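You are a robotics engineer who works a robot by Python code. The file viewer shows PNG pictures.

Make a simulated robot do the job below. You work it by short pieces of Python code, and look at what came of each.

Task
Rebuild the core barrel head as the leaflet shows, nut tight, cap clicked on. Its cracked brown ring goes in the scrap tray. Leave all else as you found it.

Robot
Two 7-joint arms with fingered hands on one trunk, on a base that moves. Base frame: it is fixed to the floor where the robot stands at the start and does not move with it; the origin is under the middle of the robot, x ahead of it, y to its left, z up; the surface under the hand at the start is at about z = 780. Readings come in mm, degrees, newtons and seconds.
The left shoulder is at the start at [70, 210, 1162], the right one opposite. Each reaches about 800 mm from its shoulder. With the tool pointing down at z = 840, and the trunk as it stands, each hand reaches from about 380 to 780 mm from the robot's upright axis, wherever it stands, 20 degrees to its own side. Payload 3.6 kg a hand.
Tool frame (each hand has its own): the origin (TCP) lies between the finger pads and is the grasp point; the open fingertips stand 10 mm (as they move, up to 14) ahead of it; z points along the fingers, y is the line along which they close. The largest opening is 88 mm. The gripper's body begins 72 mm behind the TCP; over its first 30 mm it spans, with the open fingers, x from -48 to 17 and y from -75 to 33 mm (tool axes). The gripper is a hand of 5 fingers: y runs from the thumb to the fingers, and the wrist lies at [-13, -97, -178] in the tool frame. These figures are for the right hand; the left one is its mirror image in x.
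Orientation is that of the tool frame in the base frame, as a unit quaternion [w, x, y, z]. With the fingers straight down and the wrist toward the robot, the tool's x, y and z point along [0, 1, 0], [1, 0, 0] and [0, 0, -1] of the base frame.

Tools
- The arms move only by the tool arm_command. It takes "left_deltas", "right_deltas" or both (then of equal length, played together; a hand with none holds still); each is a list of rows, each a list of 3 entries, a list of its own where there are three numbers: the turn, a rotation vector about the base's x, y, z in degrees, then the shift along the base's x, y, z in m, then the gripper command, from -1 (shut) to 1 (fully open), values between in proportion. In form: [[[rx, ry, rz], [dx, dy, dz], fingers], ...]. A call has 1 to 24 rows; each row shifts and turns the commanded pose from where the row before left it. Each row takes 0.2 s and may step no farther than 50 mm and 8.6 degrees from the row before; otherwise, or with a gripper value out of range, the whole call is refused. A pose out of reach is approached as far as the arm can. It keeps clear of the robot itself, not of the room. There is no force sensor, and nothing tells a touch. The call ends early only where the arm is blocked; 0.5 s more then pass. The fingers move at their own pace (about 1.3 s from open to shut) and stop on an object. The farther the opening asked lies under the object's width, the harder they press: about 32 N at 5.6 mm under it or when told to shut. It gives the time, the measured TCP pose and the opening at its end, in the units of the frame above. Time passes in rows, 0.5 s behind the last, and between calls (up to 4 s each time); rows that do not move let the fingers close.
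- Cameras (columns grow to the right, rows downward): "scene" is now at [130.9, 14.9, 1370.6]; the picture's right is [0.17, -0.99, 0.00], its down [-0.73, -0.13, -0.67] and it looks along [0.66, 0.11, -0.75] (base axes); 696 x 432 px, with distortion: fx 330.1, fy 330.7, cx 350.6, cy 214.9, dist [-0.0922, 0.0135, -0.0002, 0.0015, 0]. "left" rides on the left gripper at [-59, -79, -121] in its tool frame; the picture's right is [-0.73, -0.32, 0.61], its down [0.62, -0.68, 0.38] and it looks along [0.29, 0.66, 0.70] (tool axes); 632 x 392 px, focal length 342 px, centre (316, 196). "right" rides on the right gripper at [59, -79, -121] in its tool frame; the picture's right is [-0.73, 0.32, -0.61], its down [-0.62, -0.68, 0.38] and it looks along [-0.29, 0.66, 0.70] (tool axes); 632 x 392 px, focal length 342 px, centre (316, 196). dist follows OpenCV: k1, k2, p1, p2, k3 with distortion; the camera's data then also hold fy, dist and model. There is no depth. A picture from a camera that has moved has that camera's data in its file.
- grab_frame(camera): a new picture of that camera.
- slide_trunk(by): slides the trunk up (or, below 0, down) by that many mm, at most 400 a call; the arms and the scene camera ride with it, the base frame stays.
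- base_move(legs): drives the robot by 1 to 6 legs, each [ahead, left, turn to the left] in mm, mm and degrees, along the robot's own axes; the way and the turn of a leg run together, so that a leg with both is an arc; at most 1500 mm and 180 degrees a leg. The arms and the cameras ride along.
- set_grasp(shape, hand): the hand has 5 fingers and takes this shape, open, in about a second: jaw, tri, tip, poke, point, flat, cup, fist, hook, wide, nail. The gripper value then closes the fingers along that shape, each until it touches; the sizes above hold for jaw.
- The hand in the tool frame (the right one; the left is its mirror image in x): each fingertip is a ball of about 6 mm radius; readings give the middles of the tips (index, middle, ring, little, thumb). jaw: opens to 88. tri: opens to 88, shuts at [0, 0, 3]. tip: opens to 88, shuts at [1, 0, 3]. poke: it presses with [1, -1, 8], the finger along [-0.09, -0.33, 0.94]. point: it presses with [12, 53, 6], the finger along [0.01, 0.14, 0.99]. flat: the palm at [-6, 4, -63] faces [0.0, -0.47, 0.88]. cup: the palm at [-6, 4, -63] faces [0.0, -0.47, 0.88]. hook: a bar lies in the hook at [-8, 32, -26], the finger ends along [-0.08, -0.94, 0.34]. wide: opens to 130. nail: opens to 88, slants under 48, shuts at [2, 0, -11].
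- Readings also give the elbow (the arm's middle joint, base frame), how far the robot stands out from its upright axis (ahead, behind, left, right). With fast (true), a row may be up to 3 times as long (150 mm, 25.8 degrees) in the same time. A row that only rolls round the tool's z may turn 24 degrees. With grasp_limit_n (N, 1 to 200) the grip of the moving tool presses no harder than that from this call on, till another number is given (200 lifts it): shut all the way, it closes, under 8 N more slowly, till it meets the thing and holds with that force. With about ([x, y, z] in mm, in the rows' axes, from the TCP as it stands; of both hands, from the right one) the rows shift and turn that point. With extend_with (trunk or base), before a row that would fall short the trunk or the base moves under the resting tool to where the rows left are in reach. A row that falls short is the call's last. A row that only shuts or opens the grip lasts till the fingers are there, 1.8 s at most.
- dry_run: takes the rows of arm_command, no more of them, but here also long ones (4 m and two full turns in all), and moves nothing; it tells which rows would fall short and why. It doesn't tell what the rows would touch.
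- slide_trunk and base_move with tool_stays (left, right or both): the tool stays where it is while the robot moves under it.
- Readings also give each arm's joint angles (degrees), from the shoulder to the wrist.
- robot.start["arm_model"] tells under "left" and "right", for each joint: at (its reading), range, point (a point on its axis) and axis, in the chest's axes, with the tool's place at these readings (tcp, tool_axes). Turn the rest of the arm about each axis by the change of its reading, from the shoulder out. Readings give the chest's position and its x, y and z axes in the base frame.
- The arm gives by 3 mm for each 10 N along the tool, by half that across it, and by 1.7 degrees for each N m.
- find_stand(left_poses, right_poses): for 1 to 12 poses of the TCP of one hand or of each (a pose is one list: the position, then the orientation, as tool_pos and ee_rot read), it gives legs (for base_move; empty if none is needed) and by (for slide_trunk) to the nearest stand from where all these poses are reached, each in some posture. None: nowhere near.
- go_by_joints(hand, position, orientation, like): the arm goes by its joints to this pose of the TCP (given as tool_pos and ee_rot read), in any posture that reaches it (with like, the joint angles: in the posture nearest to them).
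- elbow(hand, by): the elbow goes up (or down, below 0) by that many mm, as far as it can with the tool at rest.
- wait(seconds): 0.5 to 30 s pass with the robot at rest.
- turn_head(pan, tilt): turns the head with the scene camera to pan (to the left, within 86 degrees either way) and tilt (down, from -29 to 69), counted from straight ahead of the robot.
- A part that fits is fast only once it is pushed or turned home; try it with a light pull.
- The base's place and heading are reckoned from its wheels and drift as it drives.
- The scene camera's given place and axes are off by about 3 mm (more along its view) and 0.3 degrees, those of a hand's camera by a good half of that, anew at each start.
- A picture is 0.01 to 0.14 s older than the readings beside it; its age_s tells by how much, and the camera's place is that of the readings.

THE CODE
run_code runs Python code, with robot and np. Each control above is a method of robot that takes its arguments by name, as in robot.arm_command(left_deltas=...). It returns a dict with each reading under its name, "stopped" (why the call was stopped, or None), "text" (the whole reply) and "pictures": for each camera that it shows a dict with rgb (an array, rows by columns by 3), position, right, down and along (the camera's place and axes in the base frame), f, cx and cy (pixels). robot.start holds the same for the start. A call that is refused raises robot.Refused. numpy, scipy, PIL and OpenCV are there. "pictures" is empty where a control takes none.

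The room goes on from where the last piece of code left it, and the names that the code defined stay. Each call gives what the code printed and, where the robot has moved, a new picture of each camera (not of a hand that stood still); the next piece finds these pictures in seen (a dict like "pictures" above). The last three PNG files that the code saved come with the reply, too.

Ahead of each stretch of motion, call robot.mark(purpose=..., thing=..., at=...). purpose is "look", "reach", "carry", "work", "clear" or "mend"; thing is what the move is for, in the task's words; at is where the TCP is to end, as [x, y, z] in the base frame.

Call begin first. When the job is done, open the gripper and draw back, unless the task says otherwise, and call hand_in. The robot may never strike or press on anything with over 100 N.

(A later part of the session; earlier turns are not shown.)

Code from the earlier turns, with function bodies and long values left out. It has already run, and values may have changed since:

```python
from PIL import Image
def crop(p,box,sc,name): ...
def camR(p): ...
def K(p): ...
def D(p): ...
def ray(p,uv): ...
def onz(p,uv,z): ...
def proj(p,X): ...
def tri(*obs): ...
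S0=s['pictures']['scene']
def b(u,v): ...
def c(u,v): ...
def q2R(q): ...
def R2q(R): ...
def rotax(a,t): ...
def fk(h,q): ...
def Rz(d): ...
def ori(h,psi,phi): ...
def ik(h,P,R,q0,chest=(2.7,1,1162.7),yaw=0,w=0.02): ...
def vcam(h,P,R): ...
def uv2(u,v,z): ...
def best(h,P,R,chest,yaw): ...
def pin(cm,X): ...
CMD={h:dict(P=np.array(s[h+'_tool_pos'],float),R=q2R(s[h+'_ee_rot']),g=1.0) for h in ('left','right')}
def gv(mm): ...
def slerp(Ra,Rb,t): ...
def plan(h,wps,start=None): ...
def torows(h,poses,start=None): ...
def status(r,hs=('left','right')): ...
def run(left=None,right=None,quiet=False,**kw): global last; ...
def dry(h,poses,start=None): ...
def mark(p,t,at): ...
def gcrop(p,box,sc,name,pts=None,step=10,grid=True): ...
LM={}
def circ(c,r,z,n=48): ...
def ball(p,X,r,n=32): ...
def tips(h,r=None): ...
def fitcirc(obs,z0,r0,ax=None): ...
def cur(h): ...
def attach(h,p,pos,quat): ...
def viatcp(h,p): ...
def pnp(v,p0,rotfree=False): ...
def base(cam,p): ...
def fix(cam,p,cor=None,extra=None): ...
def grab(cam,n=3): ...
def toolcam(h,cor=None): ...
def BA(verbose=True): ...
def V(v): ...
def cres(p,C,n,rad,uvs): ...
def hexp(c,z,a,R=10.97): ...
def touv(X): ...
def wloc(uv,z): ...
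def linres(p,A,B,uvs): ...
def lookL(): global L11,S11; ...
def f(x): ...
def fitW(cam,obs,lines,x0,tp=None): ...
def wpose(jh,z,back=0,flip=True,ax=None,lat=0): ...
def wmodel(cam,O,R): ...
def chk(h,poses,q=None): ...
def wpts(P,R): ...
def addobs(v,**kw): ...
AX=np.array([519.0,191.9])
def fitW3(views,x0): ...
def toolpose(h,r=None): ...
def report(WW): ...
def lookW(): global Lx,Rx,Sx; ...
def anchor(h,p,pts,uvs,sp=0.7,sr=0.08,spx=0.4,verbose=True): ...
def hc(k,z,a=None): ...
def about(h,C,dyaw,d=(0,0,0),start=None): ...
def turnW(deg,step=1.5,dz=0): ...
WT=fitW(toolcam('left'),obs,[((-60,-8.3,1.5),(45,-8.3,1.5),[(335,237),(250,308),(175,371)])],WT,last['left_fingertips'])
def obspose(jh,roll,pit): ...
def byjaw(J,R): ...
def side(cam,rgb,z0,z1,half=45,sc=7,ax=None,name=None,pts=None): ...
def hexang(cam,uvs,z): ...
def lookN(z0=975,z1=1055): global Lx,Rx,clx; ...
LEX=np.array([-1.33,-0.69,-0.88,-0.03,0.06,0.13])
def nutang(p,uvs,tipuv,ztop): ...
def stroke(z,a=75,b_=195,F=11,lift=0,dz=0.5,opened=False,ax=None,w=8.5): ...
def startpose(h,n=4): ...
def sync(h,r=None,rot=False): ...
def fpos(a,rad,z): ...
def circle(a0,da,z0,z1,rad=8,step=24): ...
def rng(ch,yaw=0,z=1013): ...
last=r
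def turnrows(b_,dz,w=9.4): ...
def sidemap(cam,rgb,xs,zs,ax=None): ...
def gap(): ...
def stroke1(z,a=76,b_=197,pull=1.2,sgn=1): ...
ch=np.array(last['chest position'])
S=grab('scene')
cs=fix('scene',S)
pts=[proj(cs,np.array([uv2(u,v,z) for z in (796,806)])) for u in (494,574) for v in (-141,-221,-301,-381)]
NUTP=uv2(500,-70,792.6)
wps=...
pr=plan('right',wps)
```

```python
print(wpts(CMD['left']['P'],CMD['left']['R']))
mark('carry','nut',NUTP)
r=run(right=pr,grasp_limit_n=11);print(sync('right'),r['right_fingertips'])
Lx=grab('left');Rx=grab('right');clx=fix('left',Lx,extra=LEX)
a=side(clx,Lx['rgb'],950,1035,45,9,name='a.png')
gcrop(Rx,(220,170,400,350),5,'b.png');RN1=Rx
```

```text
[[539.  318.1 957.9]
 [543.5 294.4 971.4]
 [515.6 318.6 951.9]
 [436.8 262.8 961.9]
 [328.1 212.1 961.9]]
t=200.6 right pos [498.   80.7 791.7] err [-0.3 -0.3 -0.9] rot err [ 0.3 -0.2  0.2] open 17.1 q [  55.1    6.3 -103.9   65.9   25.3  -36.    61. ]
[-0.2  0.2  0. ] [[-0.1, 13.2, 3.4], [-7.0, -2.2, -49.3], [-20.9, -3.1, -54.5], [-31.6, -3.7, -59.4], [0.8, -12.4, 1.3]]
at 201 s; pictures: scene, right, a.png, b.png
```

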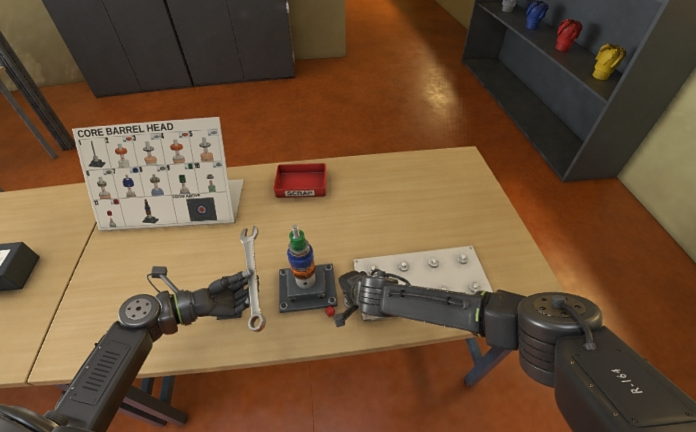

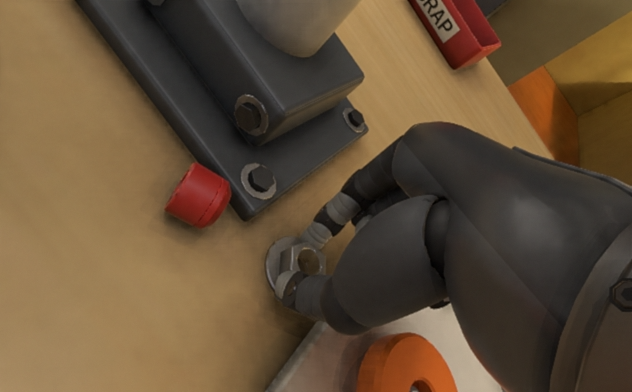

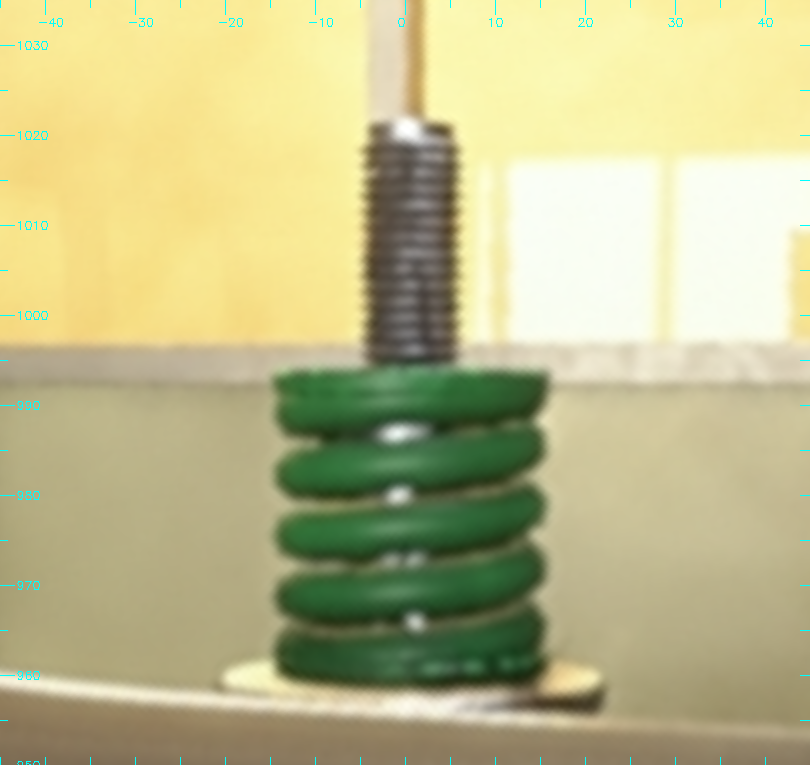

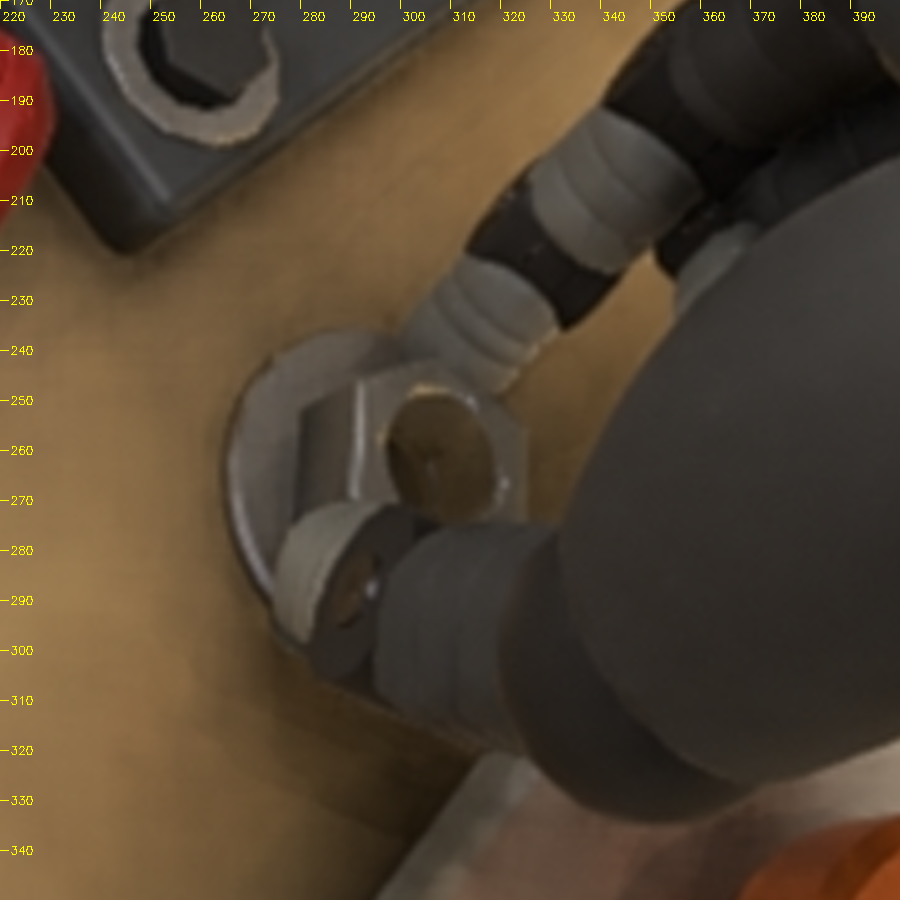

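```python
ch=np.array(last['chest position']);q0=np.array(last['right_joint angles'])
for psi in (70,85,100):
    print('psi',psi)
    for nm,P in [('top',(*AX,1050)),('mid',(*AX,950)),('low',(*AX,872))]+[(f'{u},{v}',uv2(u,v,803)) for u in (488,574) for v in (-141,-221,-301,-381)]:
        q,e,m=ik('right',P,ori('right',psi,33),q0,ch);print('  ',nm,np.round(q).tolist(),round(e,1),round(m))
```

```text
psi 70
   top [86.0, -5.0, -106.0, 87.0, 37.0, -69.0, 141.0] 0.0 12
   mid [53.0, -4.0, -85.0, 76.0, 7.0, -69.0, 120.0] 0.0 12
   low [40.0, -9.0, -77.0, 62.0, -7.0, -57.0, 116.0] 0.0 14
   488,-141 [18.0, 14.0, -54.0, 80.0, -12.0, -43.0, 97.0] 0.0 37
   488,-221 [21.0, 24.0, -54.0, 81.0, -2.0, -37.0, 95.0] 0.0 44
   488,-301 [23.0, 31.0, -52.0, 77.0, 10.0, -29.0, 86.0] 0.0 52
   488,-381 [30.0, 39.0, -59.0, 69.0, 26.0, -19.0, 79.0] 0.0 62
   574,-141 [35.0, 5.0, -63.0, 55.0, -4.0, -35.0, 102.0] 0.0 28
   574,-221 [36.0, 13.0, -60.0, 56.0, 6.0, -29.0, 92.0] 0.0 36
   574,-301 [39.0, 20.0, -61.0, 51.0, 22.0, -21.0, 79.0] 0.0 43
   574,-381 [44.0, 22.0, -64.0, 37.0, 64.0, -13.0, 40.0] 0.0 35
psi 85
   top [78.0, 2.0, -96.0, 88.0, 33.0, -61.0, 119.0] 0.0 20
   mid [54.0, 0.0, -84.0, 78.0, 14.0, -57.0, 105.0] 0.0 23
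   low [43.0, -4.0, -80.0, 64.0, 5.0, -45.0, 102.0] 0.0 19
   488,-141 [24.0, 20.0, -60.0, 78.0, 7.0, -33.0, 81.0] 0.0 43
   488,-221 [28.0, 29.0, -62.0, 77.0, 19.0, -26.0, 75.0] 0.0 52
   488,-301 [36.0, 37.0, -70.0, 71.0, 39.0, -16.0, 65.0] 0.0 60
   488,-381 [56.0, 40.0, -105.0, 60.0, 28.0, 4.0, 99.0] 0.0 42
   574,-141 [41.0, 9.0, -70.0, 51.0, 20.0, -22.0, 79.0] 0.0 32
   574,-221 [43.0, 16.0, -71.0, 50.0, 42.0, -17.0, 59.0] 0.0 39
   574,-301 [45.0, 19.0, -69.0, 40.0, 86.0, -15.0, 14.0] 0.0 38
   574,-381 [55.0, 13.0, -111.0, 11.0, 3.0, 25.0, 134.0] 4.2 9
psi 100
   top [73.0, 6.0, -89.0, 86.0, 40.0, -51.0, 94.0] 0.0 29
   mid [55.0, 3.0, -82.0, 75.0, 28.0, -45.0, 85.0] 0.0 26
   low [47.0, -1.0, -81.0, 61.0, 23.0, -33.0, 80.0] 0.0 22
   488,-141 [34.0, 23.0, -70.0, 73.0, 35.0, -23.0, 56.0] 0.0 46
   488,-221 [39.0, 31.0, -76.0, 70.0, 62.0, -16.0, 36.0] 0.0 54
   488,-301 [59.0, 34.0, -111.0, 62.0, 9.0, 8.0, 113.0] 0.0 36
   488,-381 [55.0, 35.0, -101.0, 45.0, -10.0, 24.0, 125.0] 0.0 43
   574,-141 [45.0, 7.0, -72.0, 41.0, 75.0, -18.0, 18.0] 0.0 30
   574,-221 [47.0, 12.0, -72.0, 35.0, 105.0, -21.0, -12.0] 0.0 33
   574,-301 [51.0, 8.0, -61.0, 11.0, 122.0, -34.0, -43.0] 3.7 9
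   574,-381 [57.0, 14.0, -116.0, 11.0, 6.0, 33.0, 125.0] 24.0 9
at 201 s; pictures: none, as the robot has not moved
```

```python
RT=ori('right',75,33);ZT=RT[:,2];XH=np.array([np.cos(np.radians(75)),np.sin(np.radians(75)),0]);YH=RT[:,1]
PC=np.array([0.8,0,3.0])   # pinch centre in the tool frame
def tcp(C,R=None,pc=None): return np.array(C,float)-(RT if R is None else R)@(PC if pc is None else pc)
mark('clear','nut',(*NUTP[:2],830))
r=run(right=plan('right',[dict(g=gv(30)),dict(d=(0,0,14),v=14)]),quiet=True)
G=tcp((*AX,988));mark('reach','spring',G)
wps=[dict(P=(498,81,850),g=gv(40)),dict(P=(500,95,930),R=ori('right',100,17),g=gv(48)),dict(P=G-45*XH+[0,0,8],R=RT),dict(P=G-15*XH+[0,0,2],v=20),dict(P=G,v=10)]
pr=plan('right',wps);print(len(pr));r=run(right=pr);print(sync('right'),r['right_fingertips'],tips('right'))
lookN(955,1045)
```

```text
14
t=205.8 right pos [520.3 189.3 991.2] err [ 1.9 -0.4  1.1] rot err [-0.1 -0.2  0.1] open 46.5 q [ 53.9  -1.4 -79.7  83.3  10.4 -70.9 111.2]
[ 0.2  0.  -0. ] [[-0.2, 30.0, 3.6], [-6.7, -3.8, -40.6], [-21.3, -6.3, -46.1], [-31.9, -6.6, -52.5], [0.3, -30.9, 2.1]] [[ 549.8  183.3  988.2]
 [ 509.4  163.6 1021.6]
 [ 503.1  149.5 1018.3]
 [ 499.6  137.6 1017.9]
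 [ 490.8  198.6  989.5]]
at 206 s; pictures: scene, right, a.png
```

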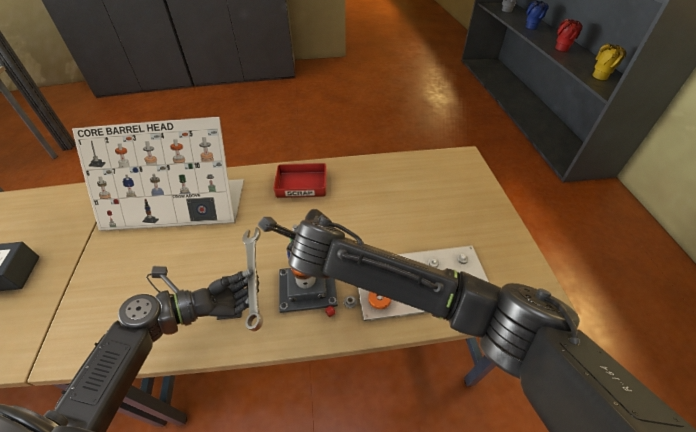

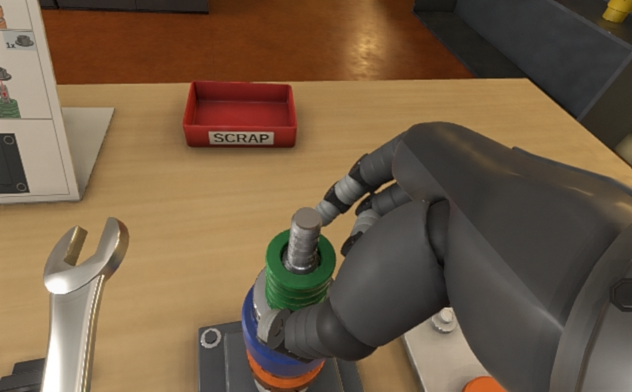

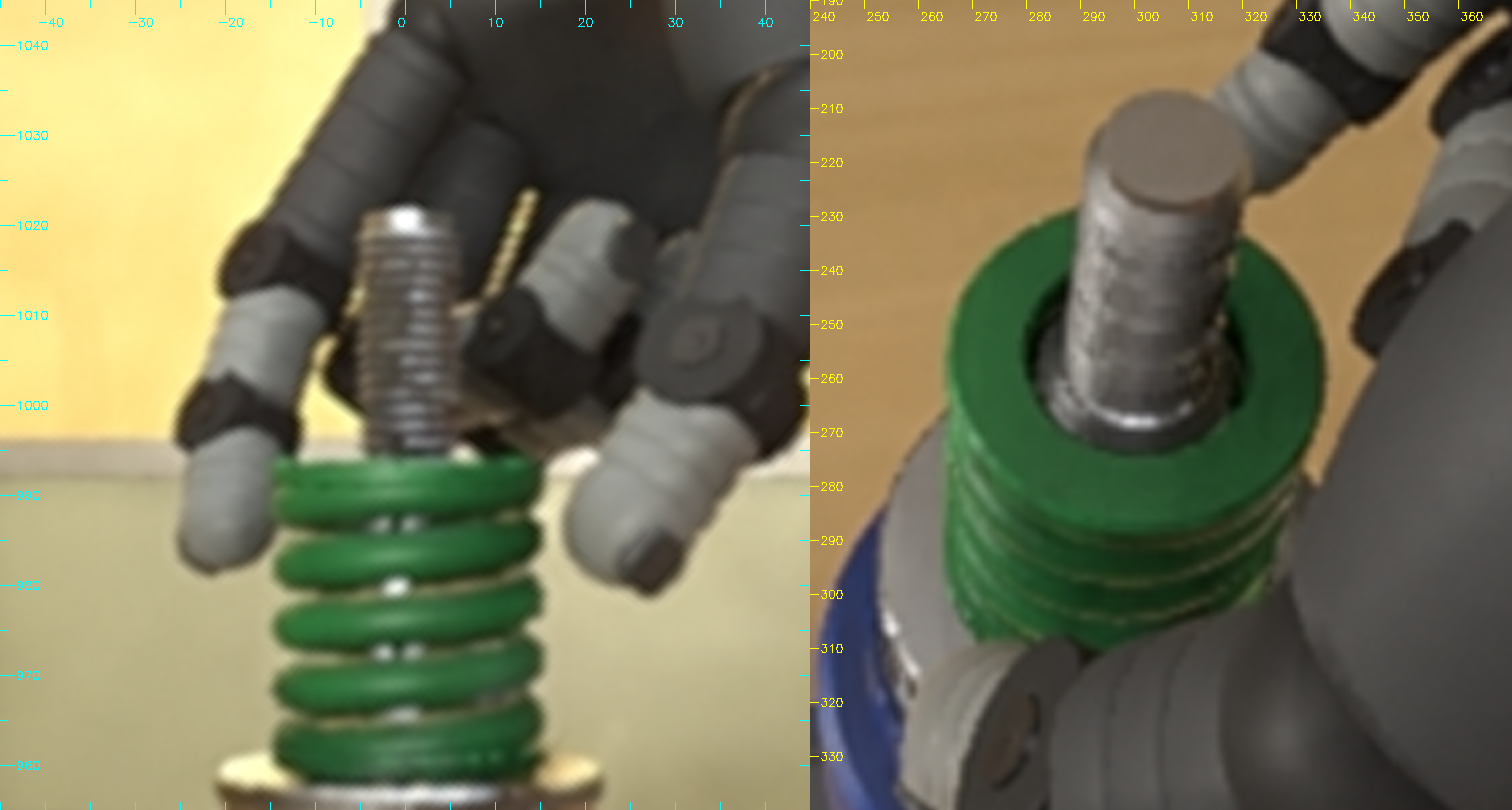

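```python
c=vcam('right',CMD['right']['P'],CMD['right']['R']);c['rgb']=Rx['rgb']
print(proj(c,np.array([[*AX,995.3],[*AX,1022.1]])))
T=CMD['right']['P']+np.array(last['right_fingertips'])@CMD['right']['R'].T;print(T[[0,4]],T[[0,4]].mean(0))
```

```text
[[299.4 249.2]
 [304.9 210.9]]
[[548.1 183.6 986.9]
 [489.1 199.  988.5]] [518.6 191.3 987.7]
at 206 s; pictures: none, as the robot has not moved
```

```python
def ccam(h,rgb=None,P=None,R=None):
    P=CMD[h]['P'] if P is None else P;R=CMD[h]['R'] if R is None else R;t=toolcam(h)
    return dict(position=P+R@t['position'],right=R@t['right'],down=R@t['down'],along=R@t['along'],f=341.9,cx=316.,cy=196.,rgb=rgb)
c=ccam('right',Rx['rgb']);print(proj(c,np.array([[*AX,995.3],[*AX,1022.1]])))
c2=fix('right',Rx);print(proj(c2,np.array([[*AX,995.3],[*AX,1022.1]])))
gcrop(Rx,(230,190,380,370),6,'a.png',[proj(c,circ(AX,15,995.3)),proj(c,circ(AX,5.2,1022.1)),proj(c,circ(AX,21,961.3)),ball(c,T[0],6),ball(c,T[4],6)])
```

```text
[[301.1 253.3]
 [307.  215.2]]
[[299.  257.1]
 [304.7 219.3]]
at 206 s; pictures: a.png
```

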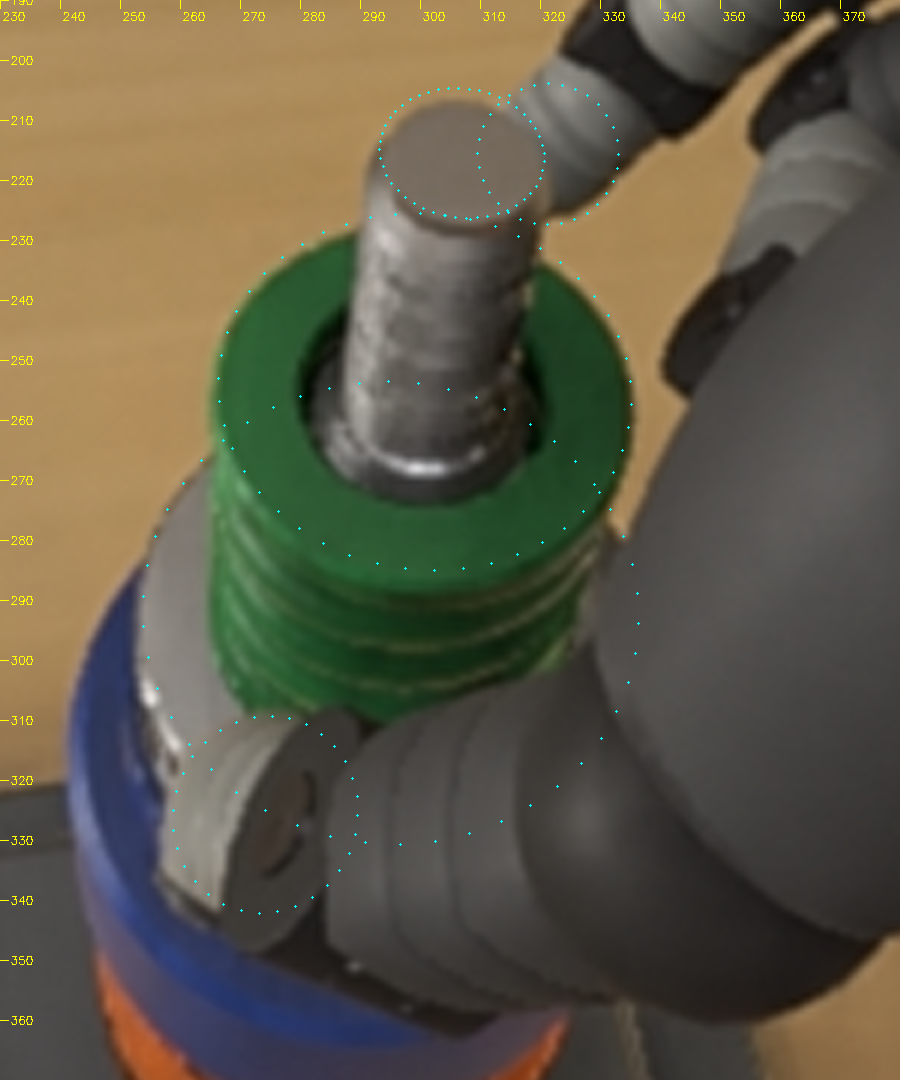

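```python
S2=grab('scene',5);R2=grab('right',5)
c=ccam('right',R2['rgb'])
a=gcrop(R2,(410,295,490,355),10,None,[proj(c,circ((590.3,35.4),13.5,796)),proj(c,circ((590.3,35.4),6,806))])
b=gcrop(S2,(400,235,500,310),8,None)
Image.fromarray(np.hstack([a,b])).save('a.png')
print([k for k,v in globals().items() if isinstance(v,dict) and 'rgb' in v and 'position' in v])
```

```text
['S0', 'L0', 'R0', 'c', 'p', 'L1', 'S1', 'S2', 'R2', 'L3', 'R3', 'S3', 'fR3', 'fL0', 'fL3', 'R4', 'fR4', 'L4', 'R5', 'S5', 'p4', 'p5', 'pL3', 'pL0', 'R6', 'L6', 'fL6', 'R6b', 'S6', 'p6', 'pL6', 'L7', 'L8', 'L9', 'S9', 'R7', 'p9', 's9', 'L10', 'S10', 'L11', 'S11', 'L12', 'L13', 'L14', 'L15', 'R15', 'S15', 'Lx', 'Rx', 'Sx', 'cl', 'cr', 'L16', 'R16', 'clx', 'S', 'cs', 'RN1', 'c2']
at 206 s; pictures: a.png
```

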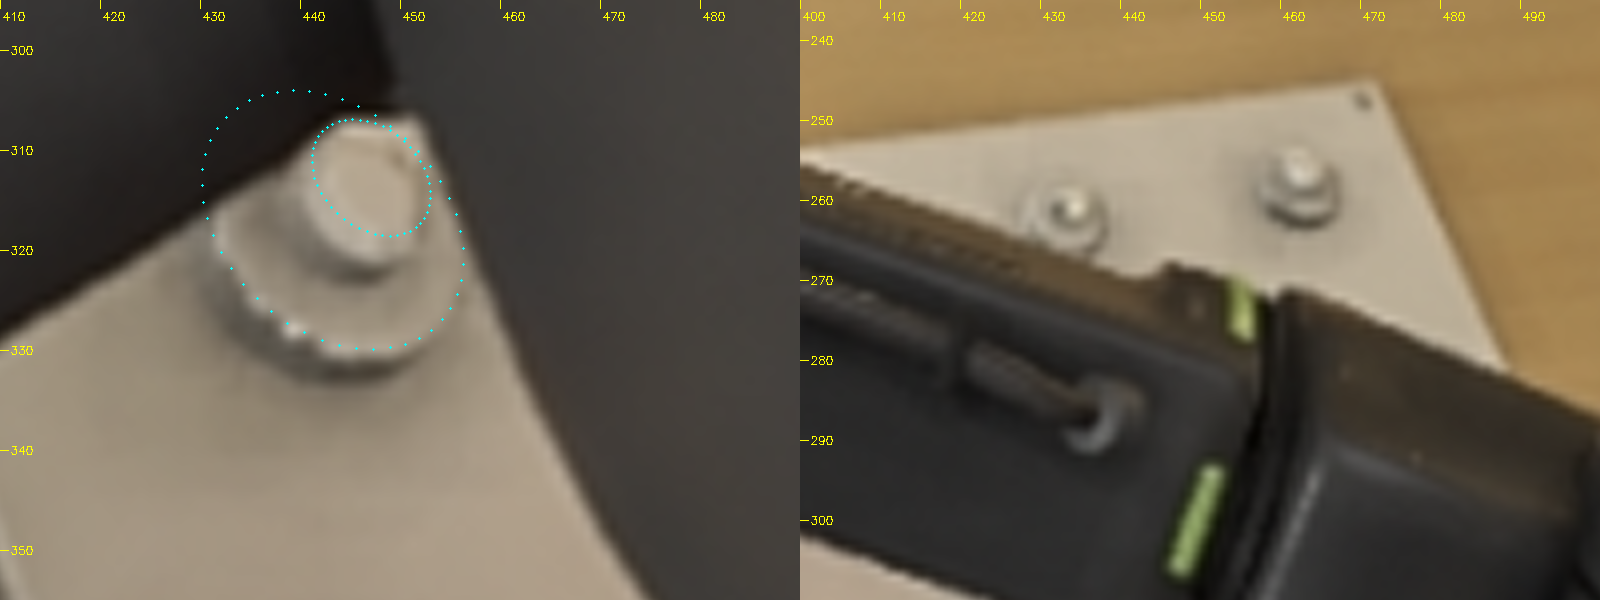

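```python
cs=fix('scene',S);cs2=fix('scene',S2)
obs={'f1':(372.6,266.6),'f2':(403.9,263.1),'f3':(433.9,259.4),'n1':(379.3,296.6),'n2':(412.5,292.8),'n3':(444.9,288.4)}
for k,uv in obs.items():
    X=onz(cs,uv,806);print(k,X,touv(X))
for k,uv in {'f3':(434.0,260.5),'f4':(462.4,255.9)}.items():
    X=onz(cs2,uv,806);print(k,X,touv(X))
print(touv(np.array([590.3,35.4,0])))
print(S['position'],S2['position'],S['along'],S2['along'])
# first picture, trunk low
c0=fix('scene',S0)
pts=[proj(c0,np.array([uv2(u,v,806)])) for u in (488,574) for v in (-141,-221,-301,-381)]
P_=np.vstack(pts);print(P_)
x0,y0=P_.min(0)-25;x1,y1=P_.max(0)+25
gcrop(S0,(int(x0),int(y0),int(x1),int(y1)),7,'a.png',pts)
gcrop(RN1,(330,310,480,392),7,'b.png',[proj(fix('right',RN1),circ(uv2(488,-141,0),r_,809)) for r_ in (8,26.5)]);
```

```text
f1 [590.7  36.2 806. ] [ 575.  -140.1  806. ]
f2 [613.8 -41.3 806. ] [ 574.1 -221.   806. ]
f3 [ 637.2 -117.3  806. ] [ 574.1 -300.5  806. ]
n1 [510.2  10.5 806. ] [ 490.5 -140.9  806. ]
n2 [532.6 -66.8 806. ] [ 489.  -221.3  806. ]
n3 [ 556.4 -144.1  806. ] [ 488.9 -302.2  806. ]
f3 [ 635.2 -117.9  806. ] [ 571.9 -300.4  806. ]
f4 [ 661.3 -192.   806. ] [ 574.9 -379.   806. ]
[ 574.4 -140.7    0. ]
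[ 131.2   15.5 1508.4] [ 130.9   15.9 1510.3] [ 0.7  0.1 -0.7] [ 0.7  0.1 -0.7]
[[383.8 265.4]
 [421.8 260.8]
 [458.5 256.2]
 [493.8 251.6]
 [376.  232.7]
 [411.2 228.8]
 [445.4 224.9]
 [478.5 221.2]]
at 206 s; pictures: a.png, b.png
```

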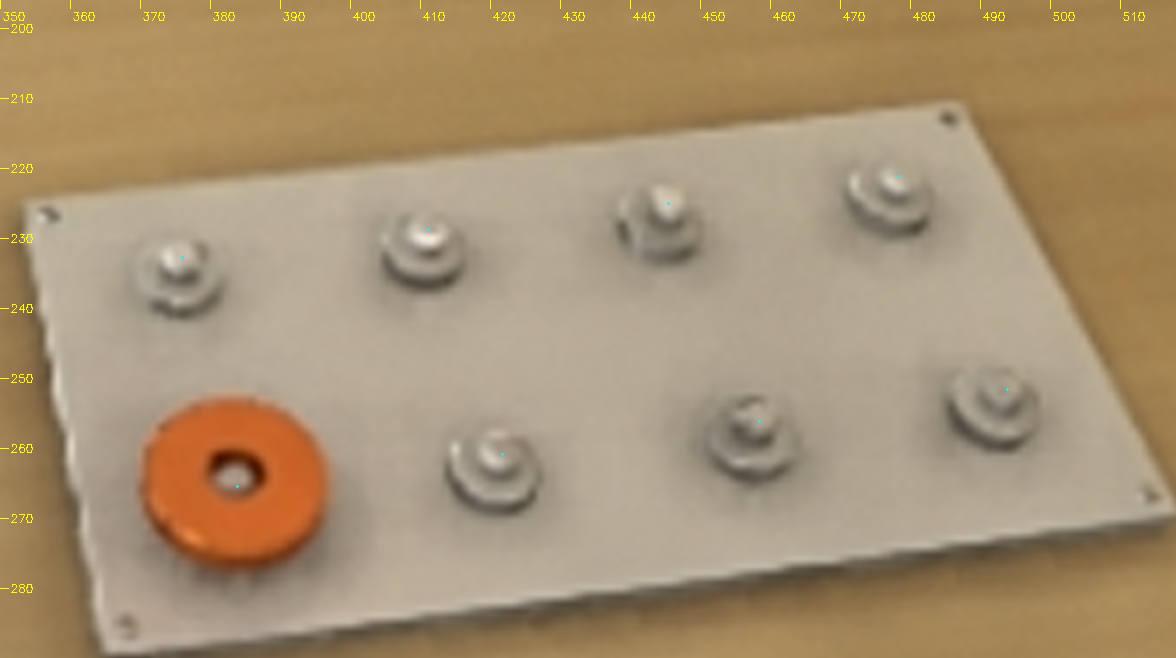

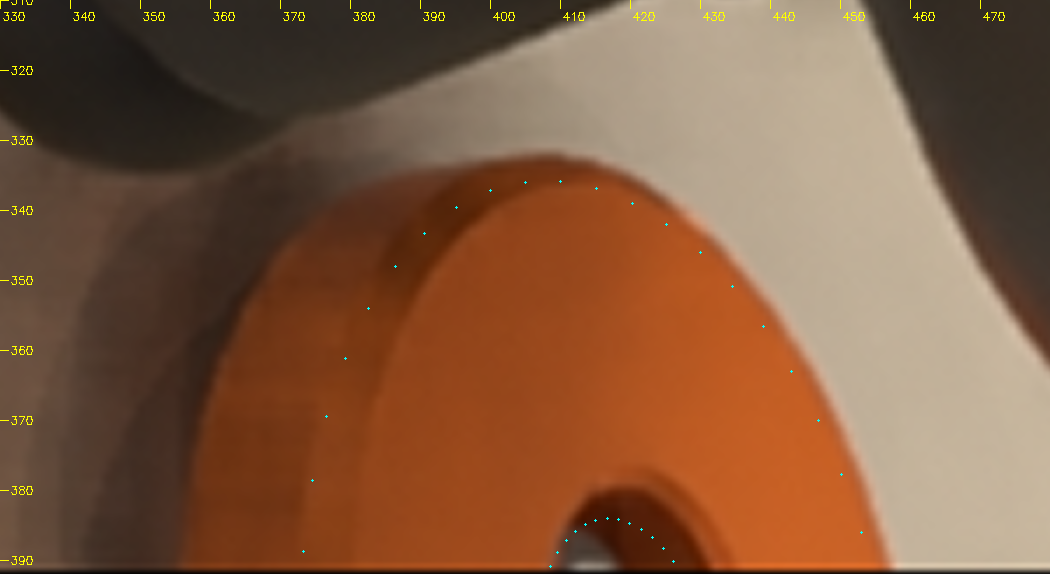

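```python
PEG={f'{r_}{k+1}':uv2(u,-140.7-80*k,0)[:2] for r_,u in (('f',574.4),('n',489.4)) for k in range(4)}
PC=np.array([0.1,-0.3,2.9]);G=tcp((*AX,987.8))
mark('carry','spring',tcp((*PEG['f1'],822.5)))
pr=plan('right',[dict(P=G,g=gv(34)),dict(g=-1),dict(d=(0,0,5),v=5),dict(P=G+[0,0,72],v=14)])
r=run(right=pr,grasp_limit_n=9);print(len(pr),sync('right'),r['right_fingertips'])
def lookS(z0,z1,box=(230,190,380,370),half=45,sc=8,pts=None):
    global Lx,Rx,clx
    Lx=grab('left');Rx=grab('right');clx=fix('left',Lx,extra=LEX)
    a=side(clx,Lx['rgb'],z0,z1,half,sc);b_=gcrop(Rx,box,a.shape[0]/(box[3]-box[1]),None,pts)
    n=min(a.shape[0],b_.shape[0]);Image.fromarray(np.hstack([a[:n],b_[:n]])).save('a.png')
lookS(975,1080)
```

```text
t=208.8 right pos [ 518.6  191.1 1062.6] err [-0.3  0.9  0.4] rot err [-0.1 -0.2  0.1] open 26.6 q [ 64.1  -0.8 -80.1  89.4  20.  -78.  113.1]
8 [-0.1 -0.3 -0.2] [[0.5, 17.9, 3.2], [-6.6, -2.1, -49.5], [-20.6, -5.0, -54.8], [-30.4, -5.4, -58.8], [0.1, -18.7, 2.0]]
at 209 s; pictures: scene, right, a.png
```

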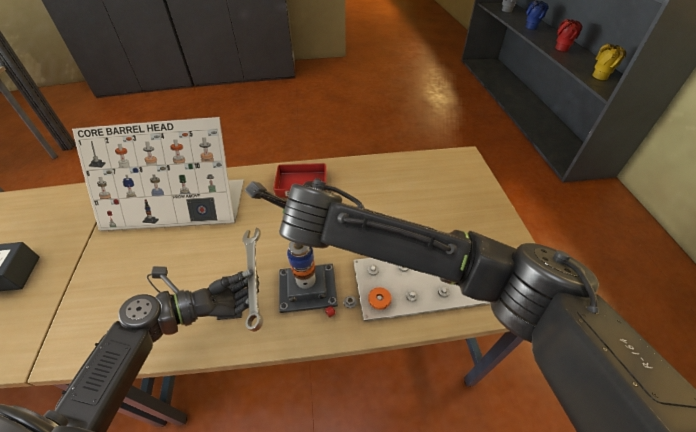

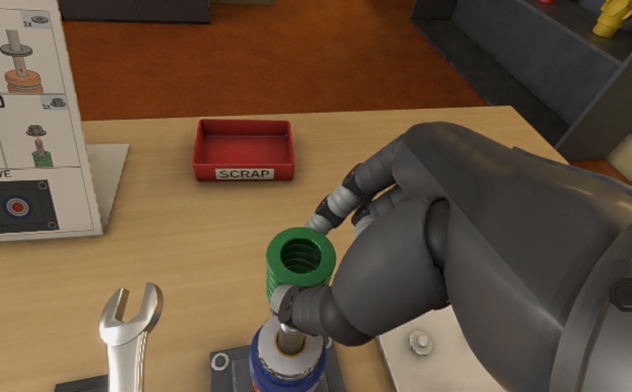

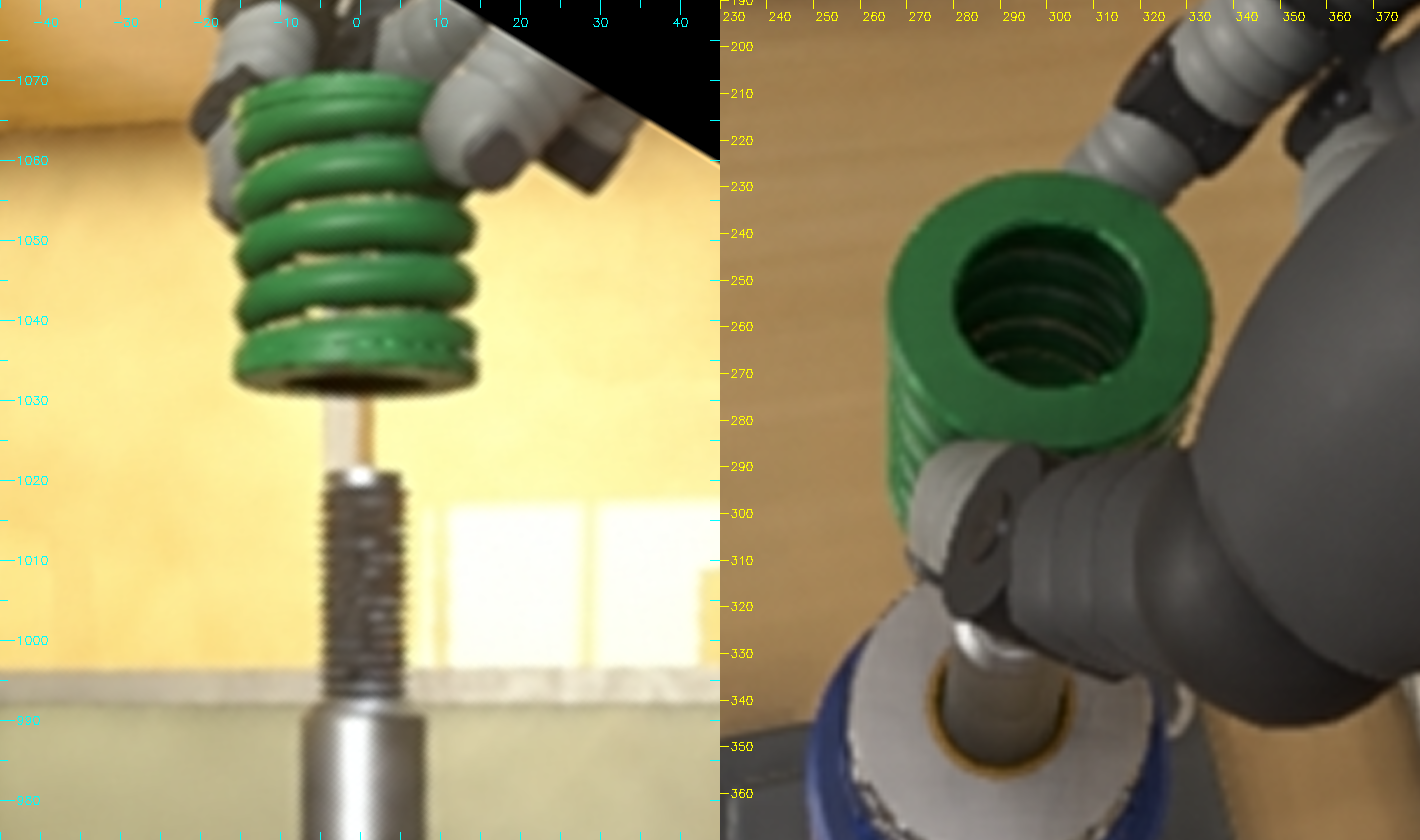

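```python
def bez(P0,P1,P2,P3,step=38):
    t=np.linspace(0,1,400)[:,None];B=(1-t)**3*np.array(P0)+3*(1-t)**2*t*np.array(P1)+3*(1-t)*t**2*np.array(P2)+t**3*np.array(P3)
    s=np.r_[0,np.cumsum(np.linalg.norm(np.diff(B,axis=0),axis=1))];n=int(np.ceil(s[-1]/step))+1
    u=np.linspace(0,1,n+1)[1:];u=0.55*u+0.45*(3*u**2-2*u**3)
    return [np.array([np.interp(x*s[-1],s,B[:,i]) for i in range(3)]) for x in u]
def topeg(E,hov=20):
    P0=CMD['right']['P'];H=E+[0,0,hov];d=H-P0;d[2]=0
    return [dict(P=p,v=50) for p in bez(P0,P0+0.6*d+[0,0,3],H+[0,0,min(120,0.55*(P0[2]-H[2]))],H)]
E=tcp((*PEG['f1'],822.5))
pr=plan('right',topeg(E,20)+[dict(P=E+[0,0,12],v=8),dict(P=E,v=4)]);print(len(pr),np.array([p[0] for p in pr]))
r=run(right=pr,grasp_limit_n=9);print(sync('right'),r['right_fingertips'])
Rprev=Rx;Rx=grab('right');c=ccam('right')
Image.fromarray(np.hstack([gcrop(Rprev,(230,190,380,370),5,None),gcrop(Rx,(230,190,380,370),5,None,[proj(c,circ(PEG['f1'],13.5,796)),proj(c,circ(PEG['f1'],15,830))])])).save('a.png')
```

```text
14 [[ 527.4  170.9 1061.1]
 [ 538.6  146.4 1055.4]
 [ 551.   119.4 1042.1]
 [ 562.8   93.6 1020.3]
 [ 572.9   71.6  991.5]
 [ 580.5   55.   958.7]
 [ 585.6   43.7  925. ]
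 [ 588.6   37.3  893.2]
 [ 589.9   34.4  865.8]
 [ 590.2   33.8  844.9]
 [ 590.2   33.8  836.9]
 [ 590.2   33.8  832.9]
 [ 590.2   33.8  828.9]
 [ 590.2   33.8  824.9]]
t=212.1 right pos [589.8  32.6 827.4] err [-0.4 -1.2  2.5] rot err [ 0.1 -0.4  0.2] open 25.1 q [ 49.1  12.4 -88.5  61.7   6.  -33.9 117.2]
[-0.  -0.   0.2] [[-0.2, 18.2, 3.5], [-6.6, -2.1, -49.5], [-21.3, -4.3, -55.1], [-30.4, -5.4, -58.8], [1.2, -19.1, 2.4]]
at 212 s; pictures: scene, right, a.png
```

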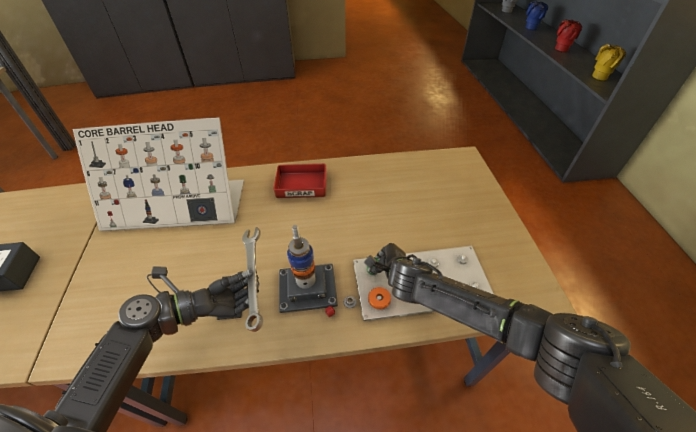

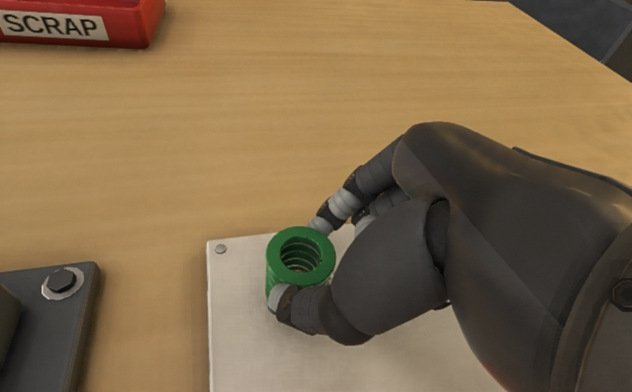

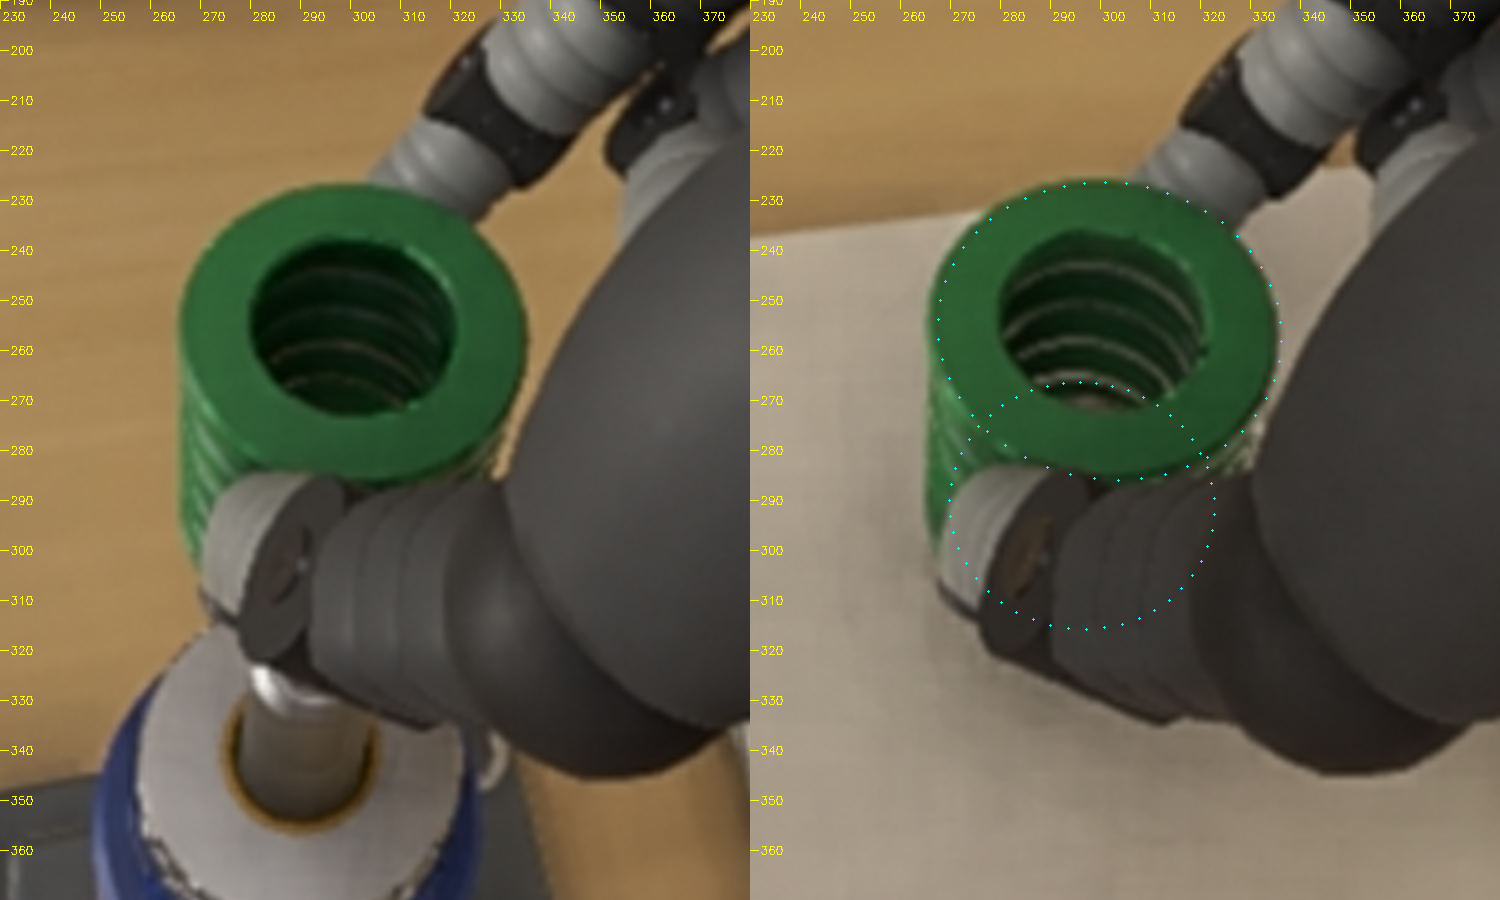

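```python
def tostack(G,op,back=48):
    P0=CMD['right']['P'];A=G-back*XH+[0,0,4]
    pts=bez(P0,P0+[0,0,max(40,0.6*(A[2]-P0[2]))],A-45*XH+[0,0,6],A)
    return [dict(P=p,v=50,g=gv(op)) for p in pts]+[dict(P=G-22*XH+[0,0,2],v=30),dict(P=G-7*XH,v=20),dict(P=G,v=10)]
mark('clear','spring',CMD['right']['P']+[0,0,16])
run(right=plan('right',[dict(g=gv(44)),dict(d=(0,0,16),v=16)]),quiet=True)
G=tcp((*AX,955));mark('reach','upper bearing',G)
pr=plan('right',tostack(G,56));print(len(pr));r=run(right=pr);print(sync('right'),r['right_fingertips'])
lookS(915,1020)
```

```text
10
t=216.5 right pos [518.6 188.1 957.4] err [-0.3 -2.1  0. ] rot err [-0.  -0.1  0. ] open 53.4 q [ 56.7  -1.3 -88.   79.4  11.7 -65.7 118.7]
[-0.4  0.  -0. ] [[0.2, 35.0, 2.8], [-7.1, -2.6, -39.9], [-21.2, -6.5, -46.6], [-30.9, -6.6, -52.2], [0.6, -35.1, 2.6]]
at 216 s; pictures: scene, right, a.png
```

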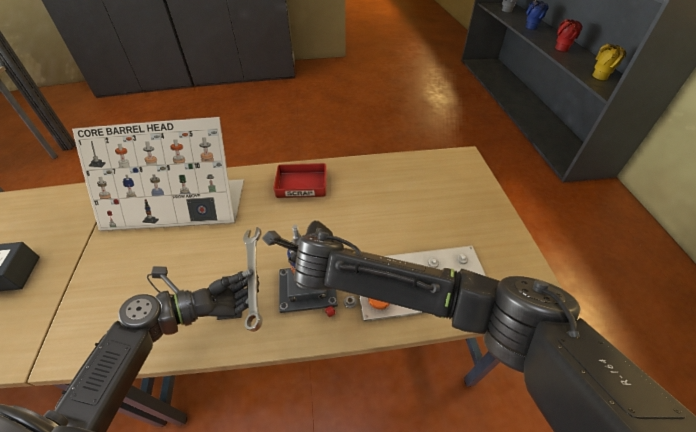

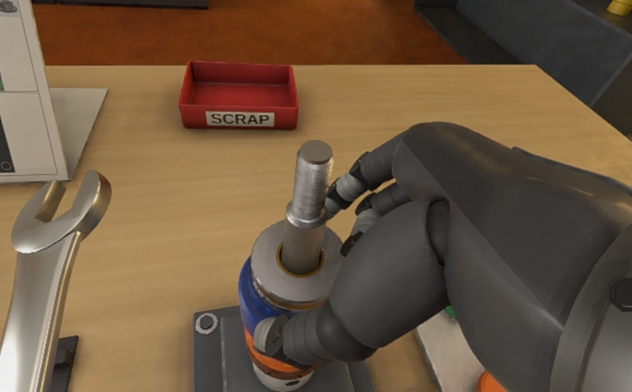

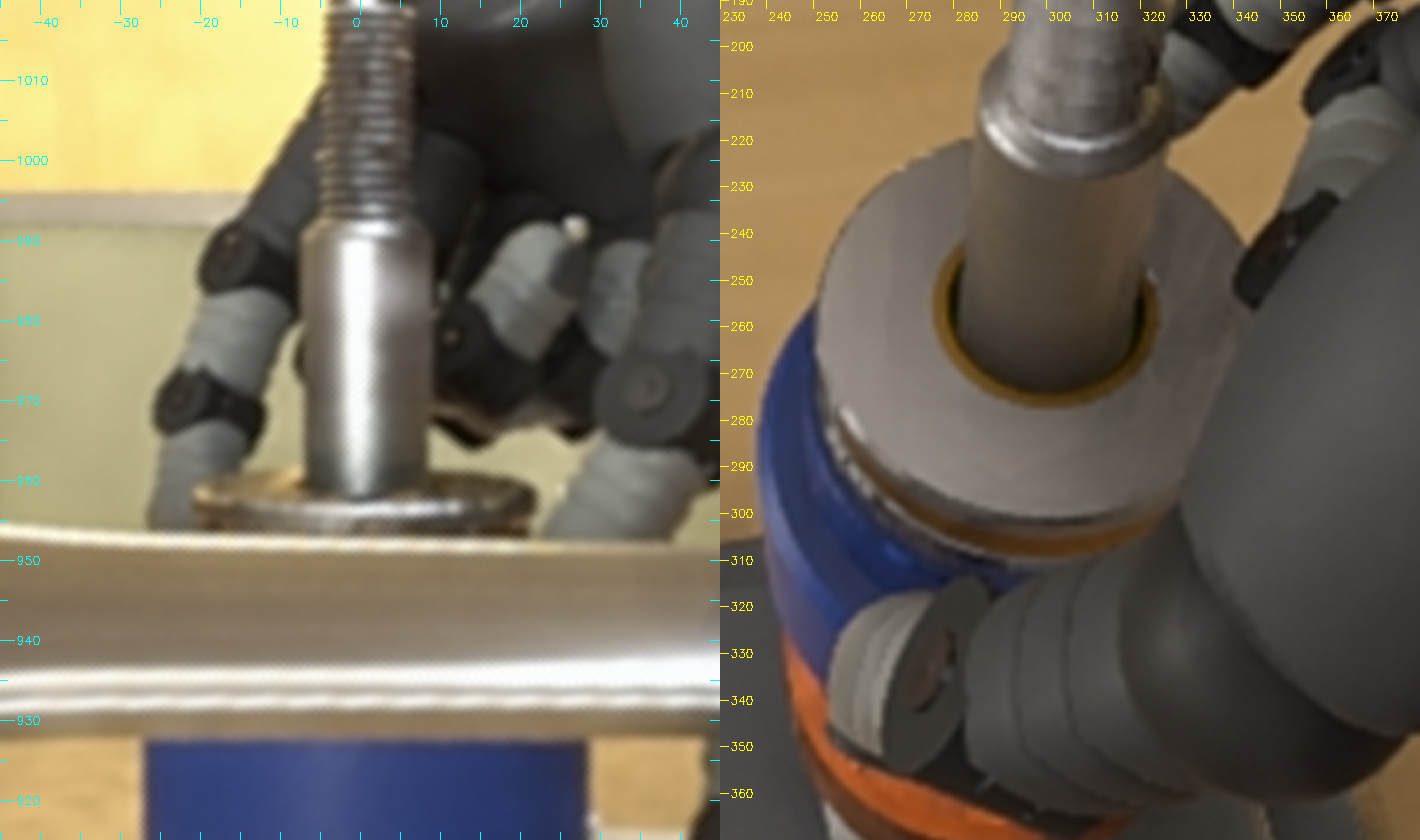

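```python
ZP=797.3
def liftoff(zb,N,op):
    G_=CMD['right']['P'].copy();G_[:2]=G[:2]
    pr=plan('right',[dict(P=G,g=gv(op)),dict(g=-1),dict(P=G+[0,0,5],v=5),dict(P=G+[0,0,1031-zb],v=16)])
    r=run(right=pr,grasp_limit_n=N);print(len(pr),sync('right'),r['right_fingertips'])
mark('carry','upper bearing',tcp((*PEG['n2'],ZP+8)))
liftoff(947,10,46);lookS(985,1070)
```

```text
t=219.5 right pos [ 518.8  190.2 1041.3] err [-0.1 -0.  -0.1] rot err [ 0.  -0.3  0.2] open 34.1 q [ 63.7  -0.6 -83.1  88.   19.2 -75.4 115.5]
8 [ 0.1  0.2 -0.3] [[-0.1, 22.4, 2.6], [-6.3, -2.2, -49.1], [-21.0, -5.0, -55.3], [-31.1, -4.9, -59.1], [-0.3, -23.4, 1.7]]
at 219 s; pictures: scene, right, a.png
```

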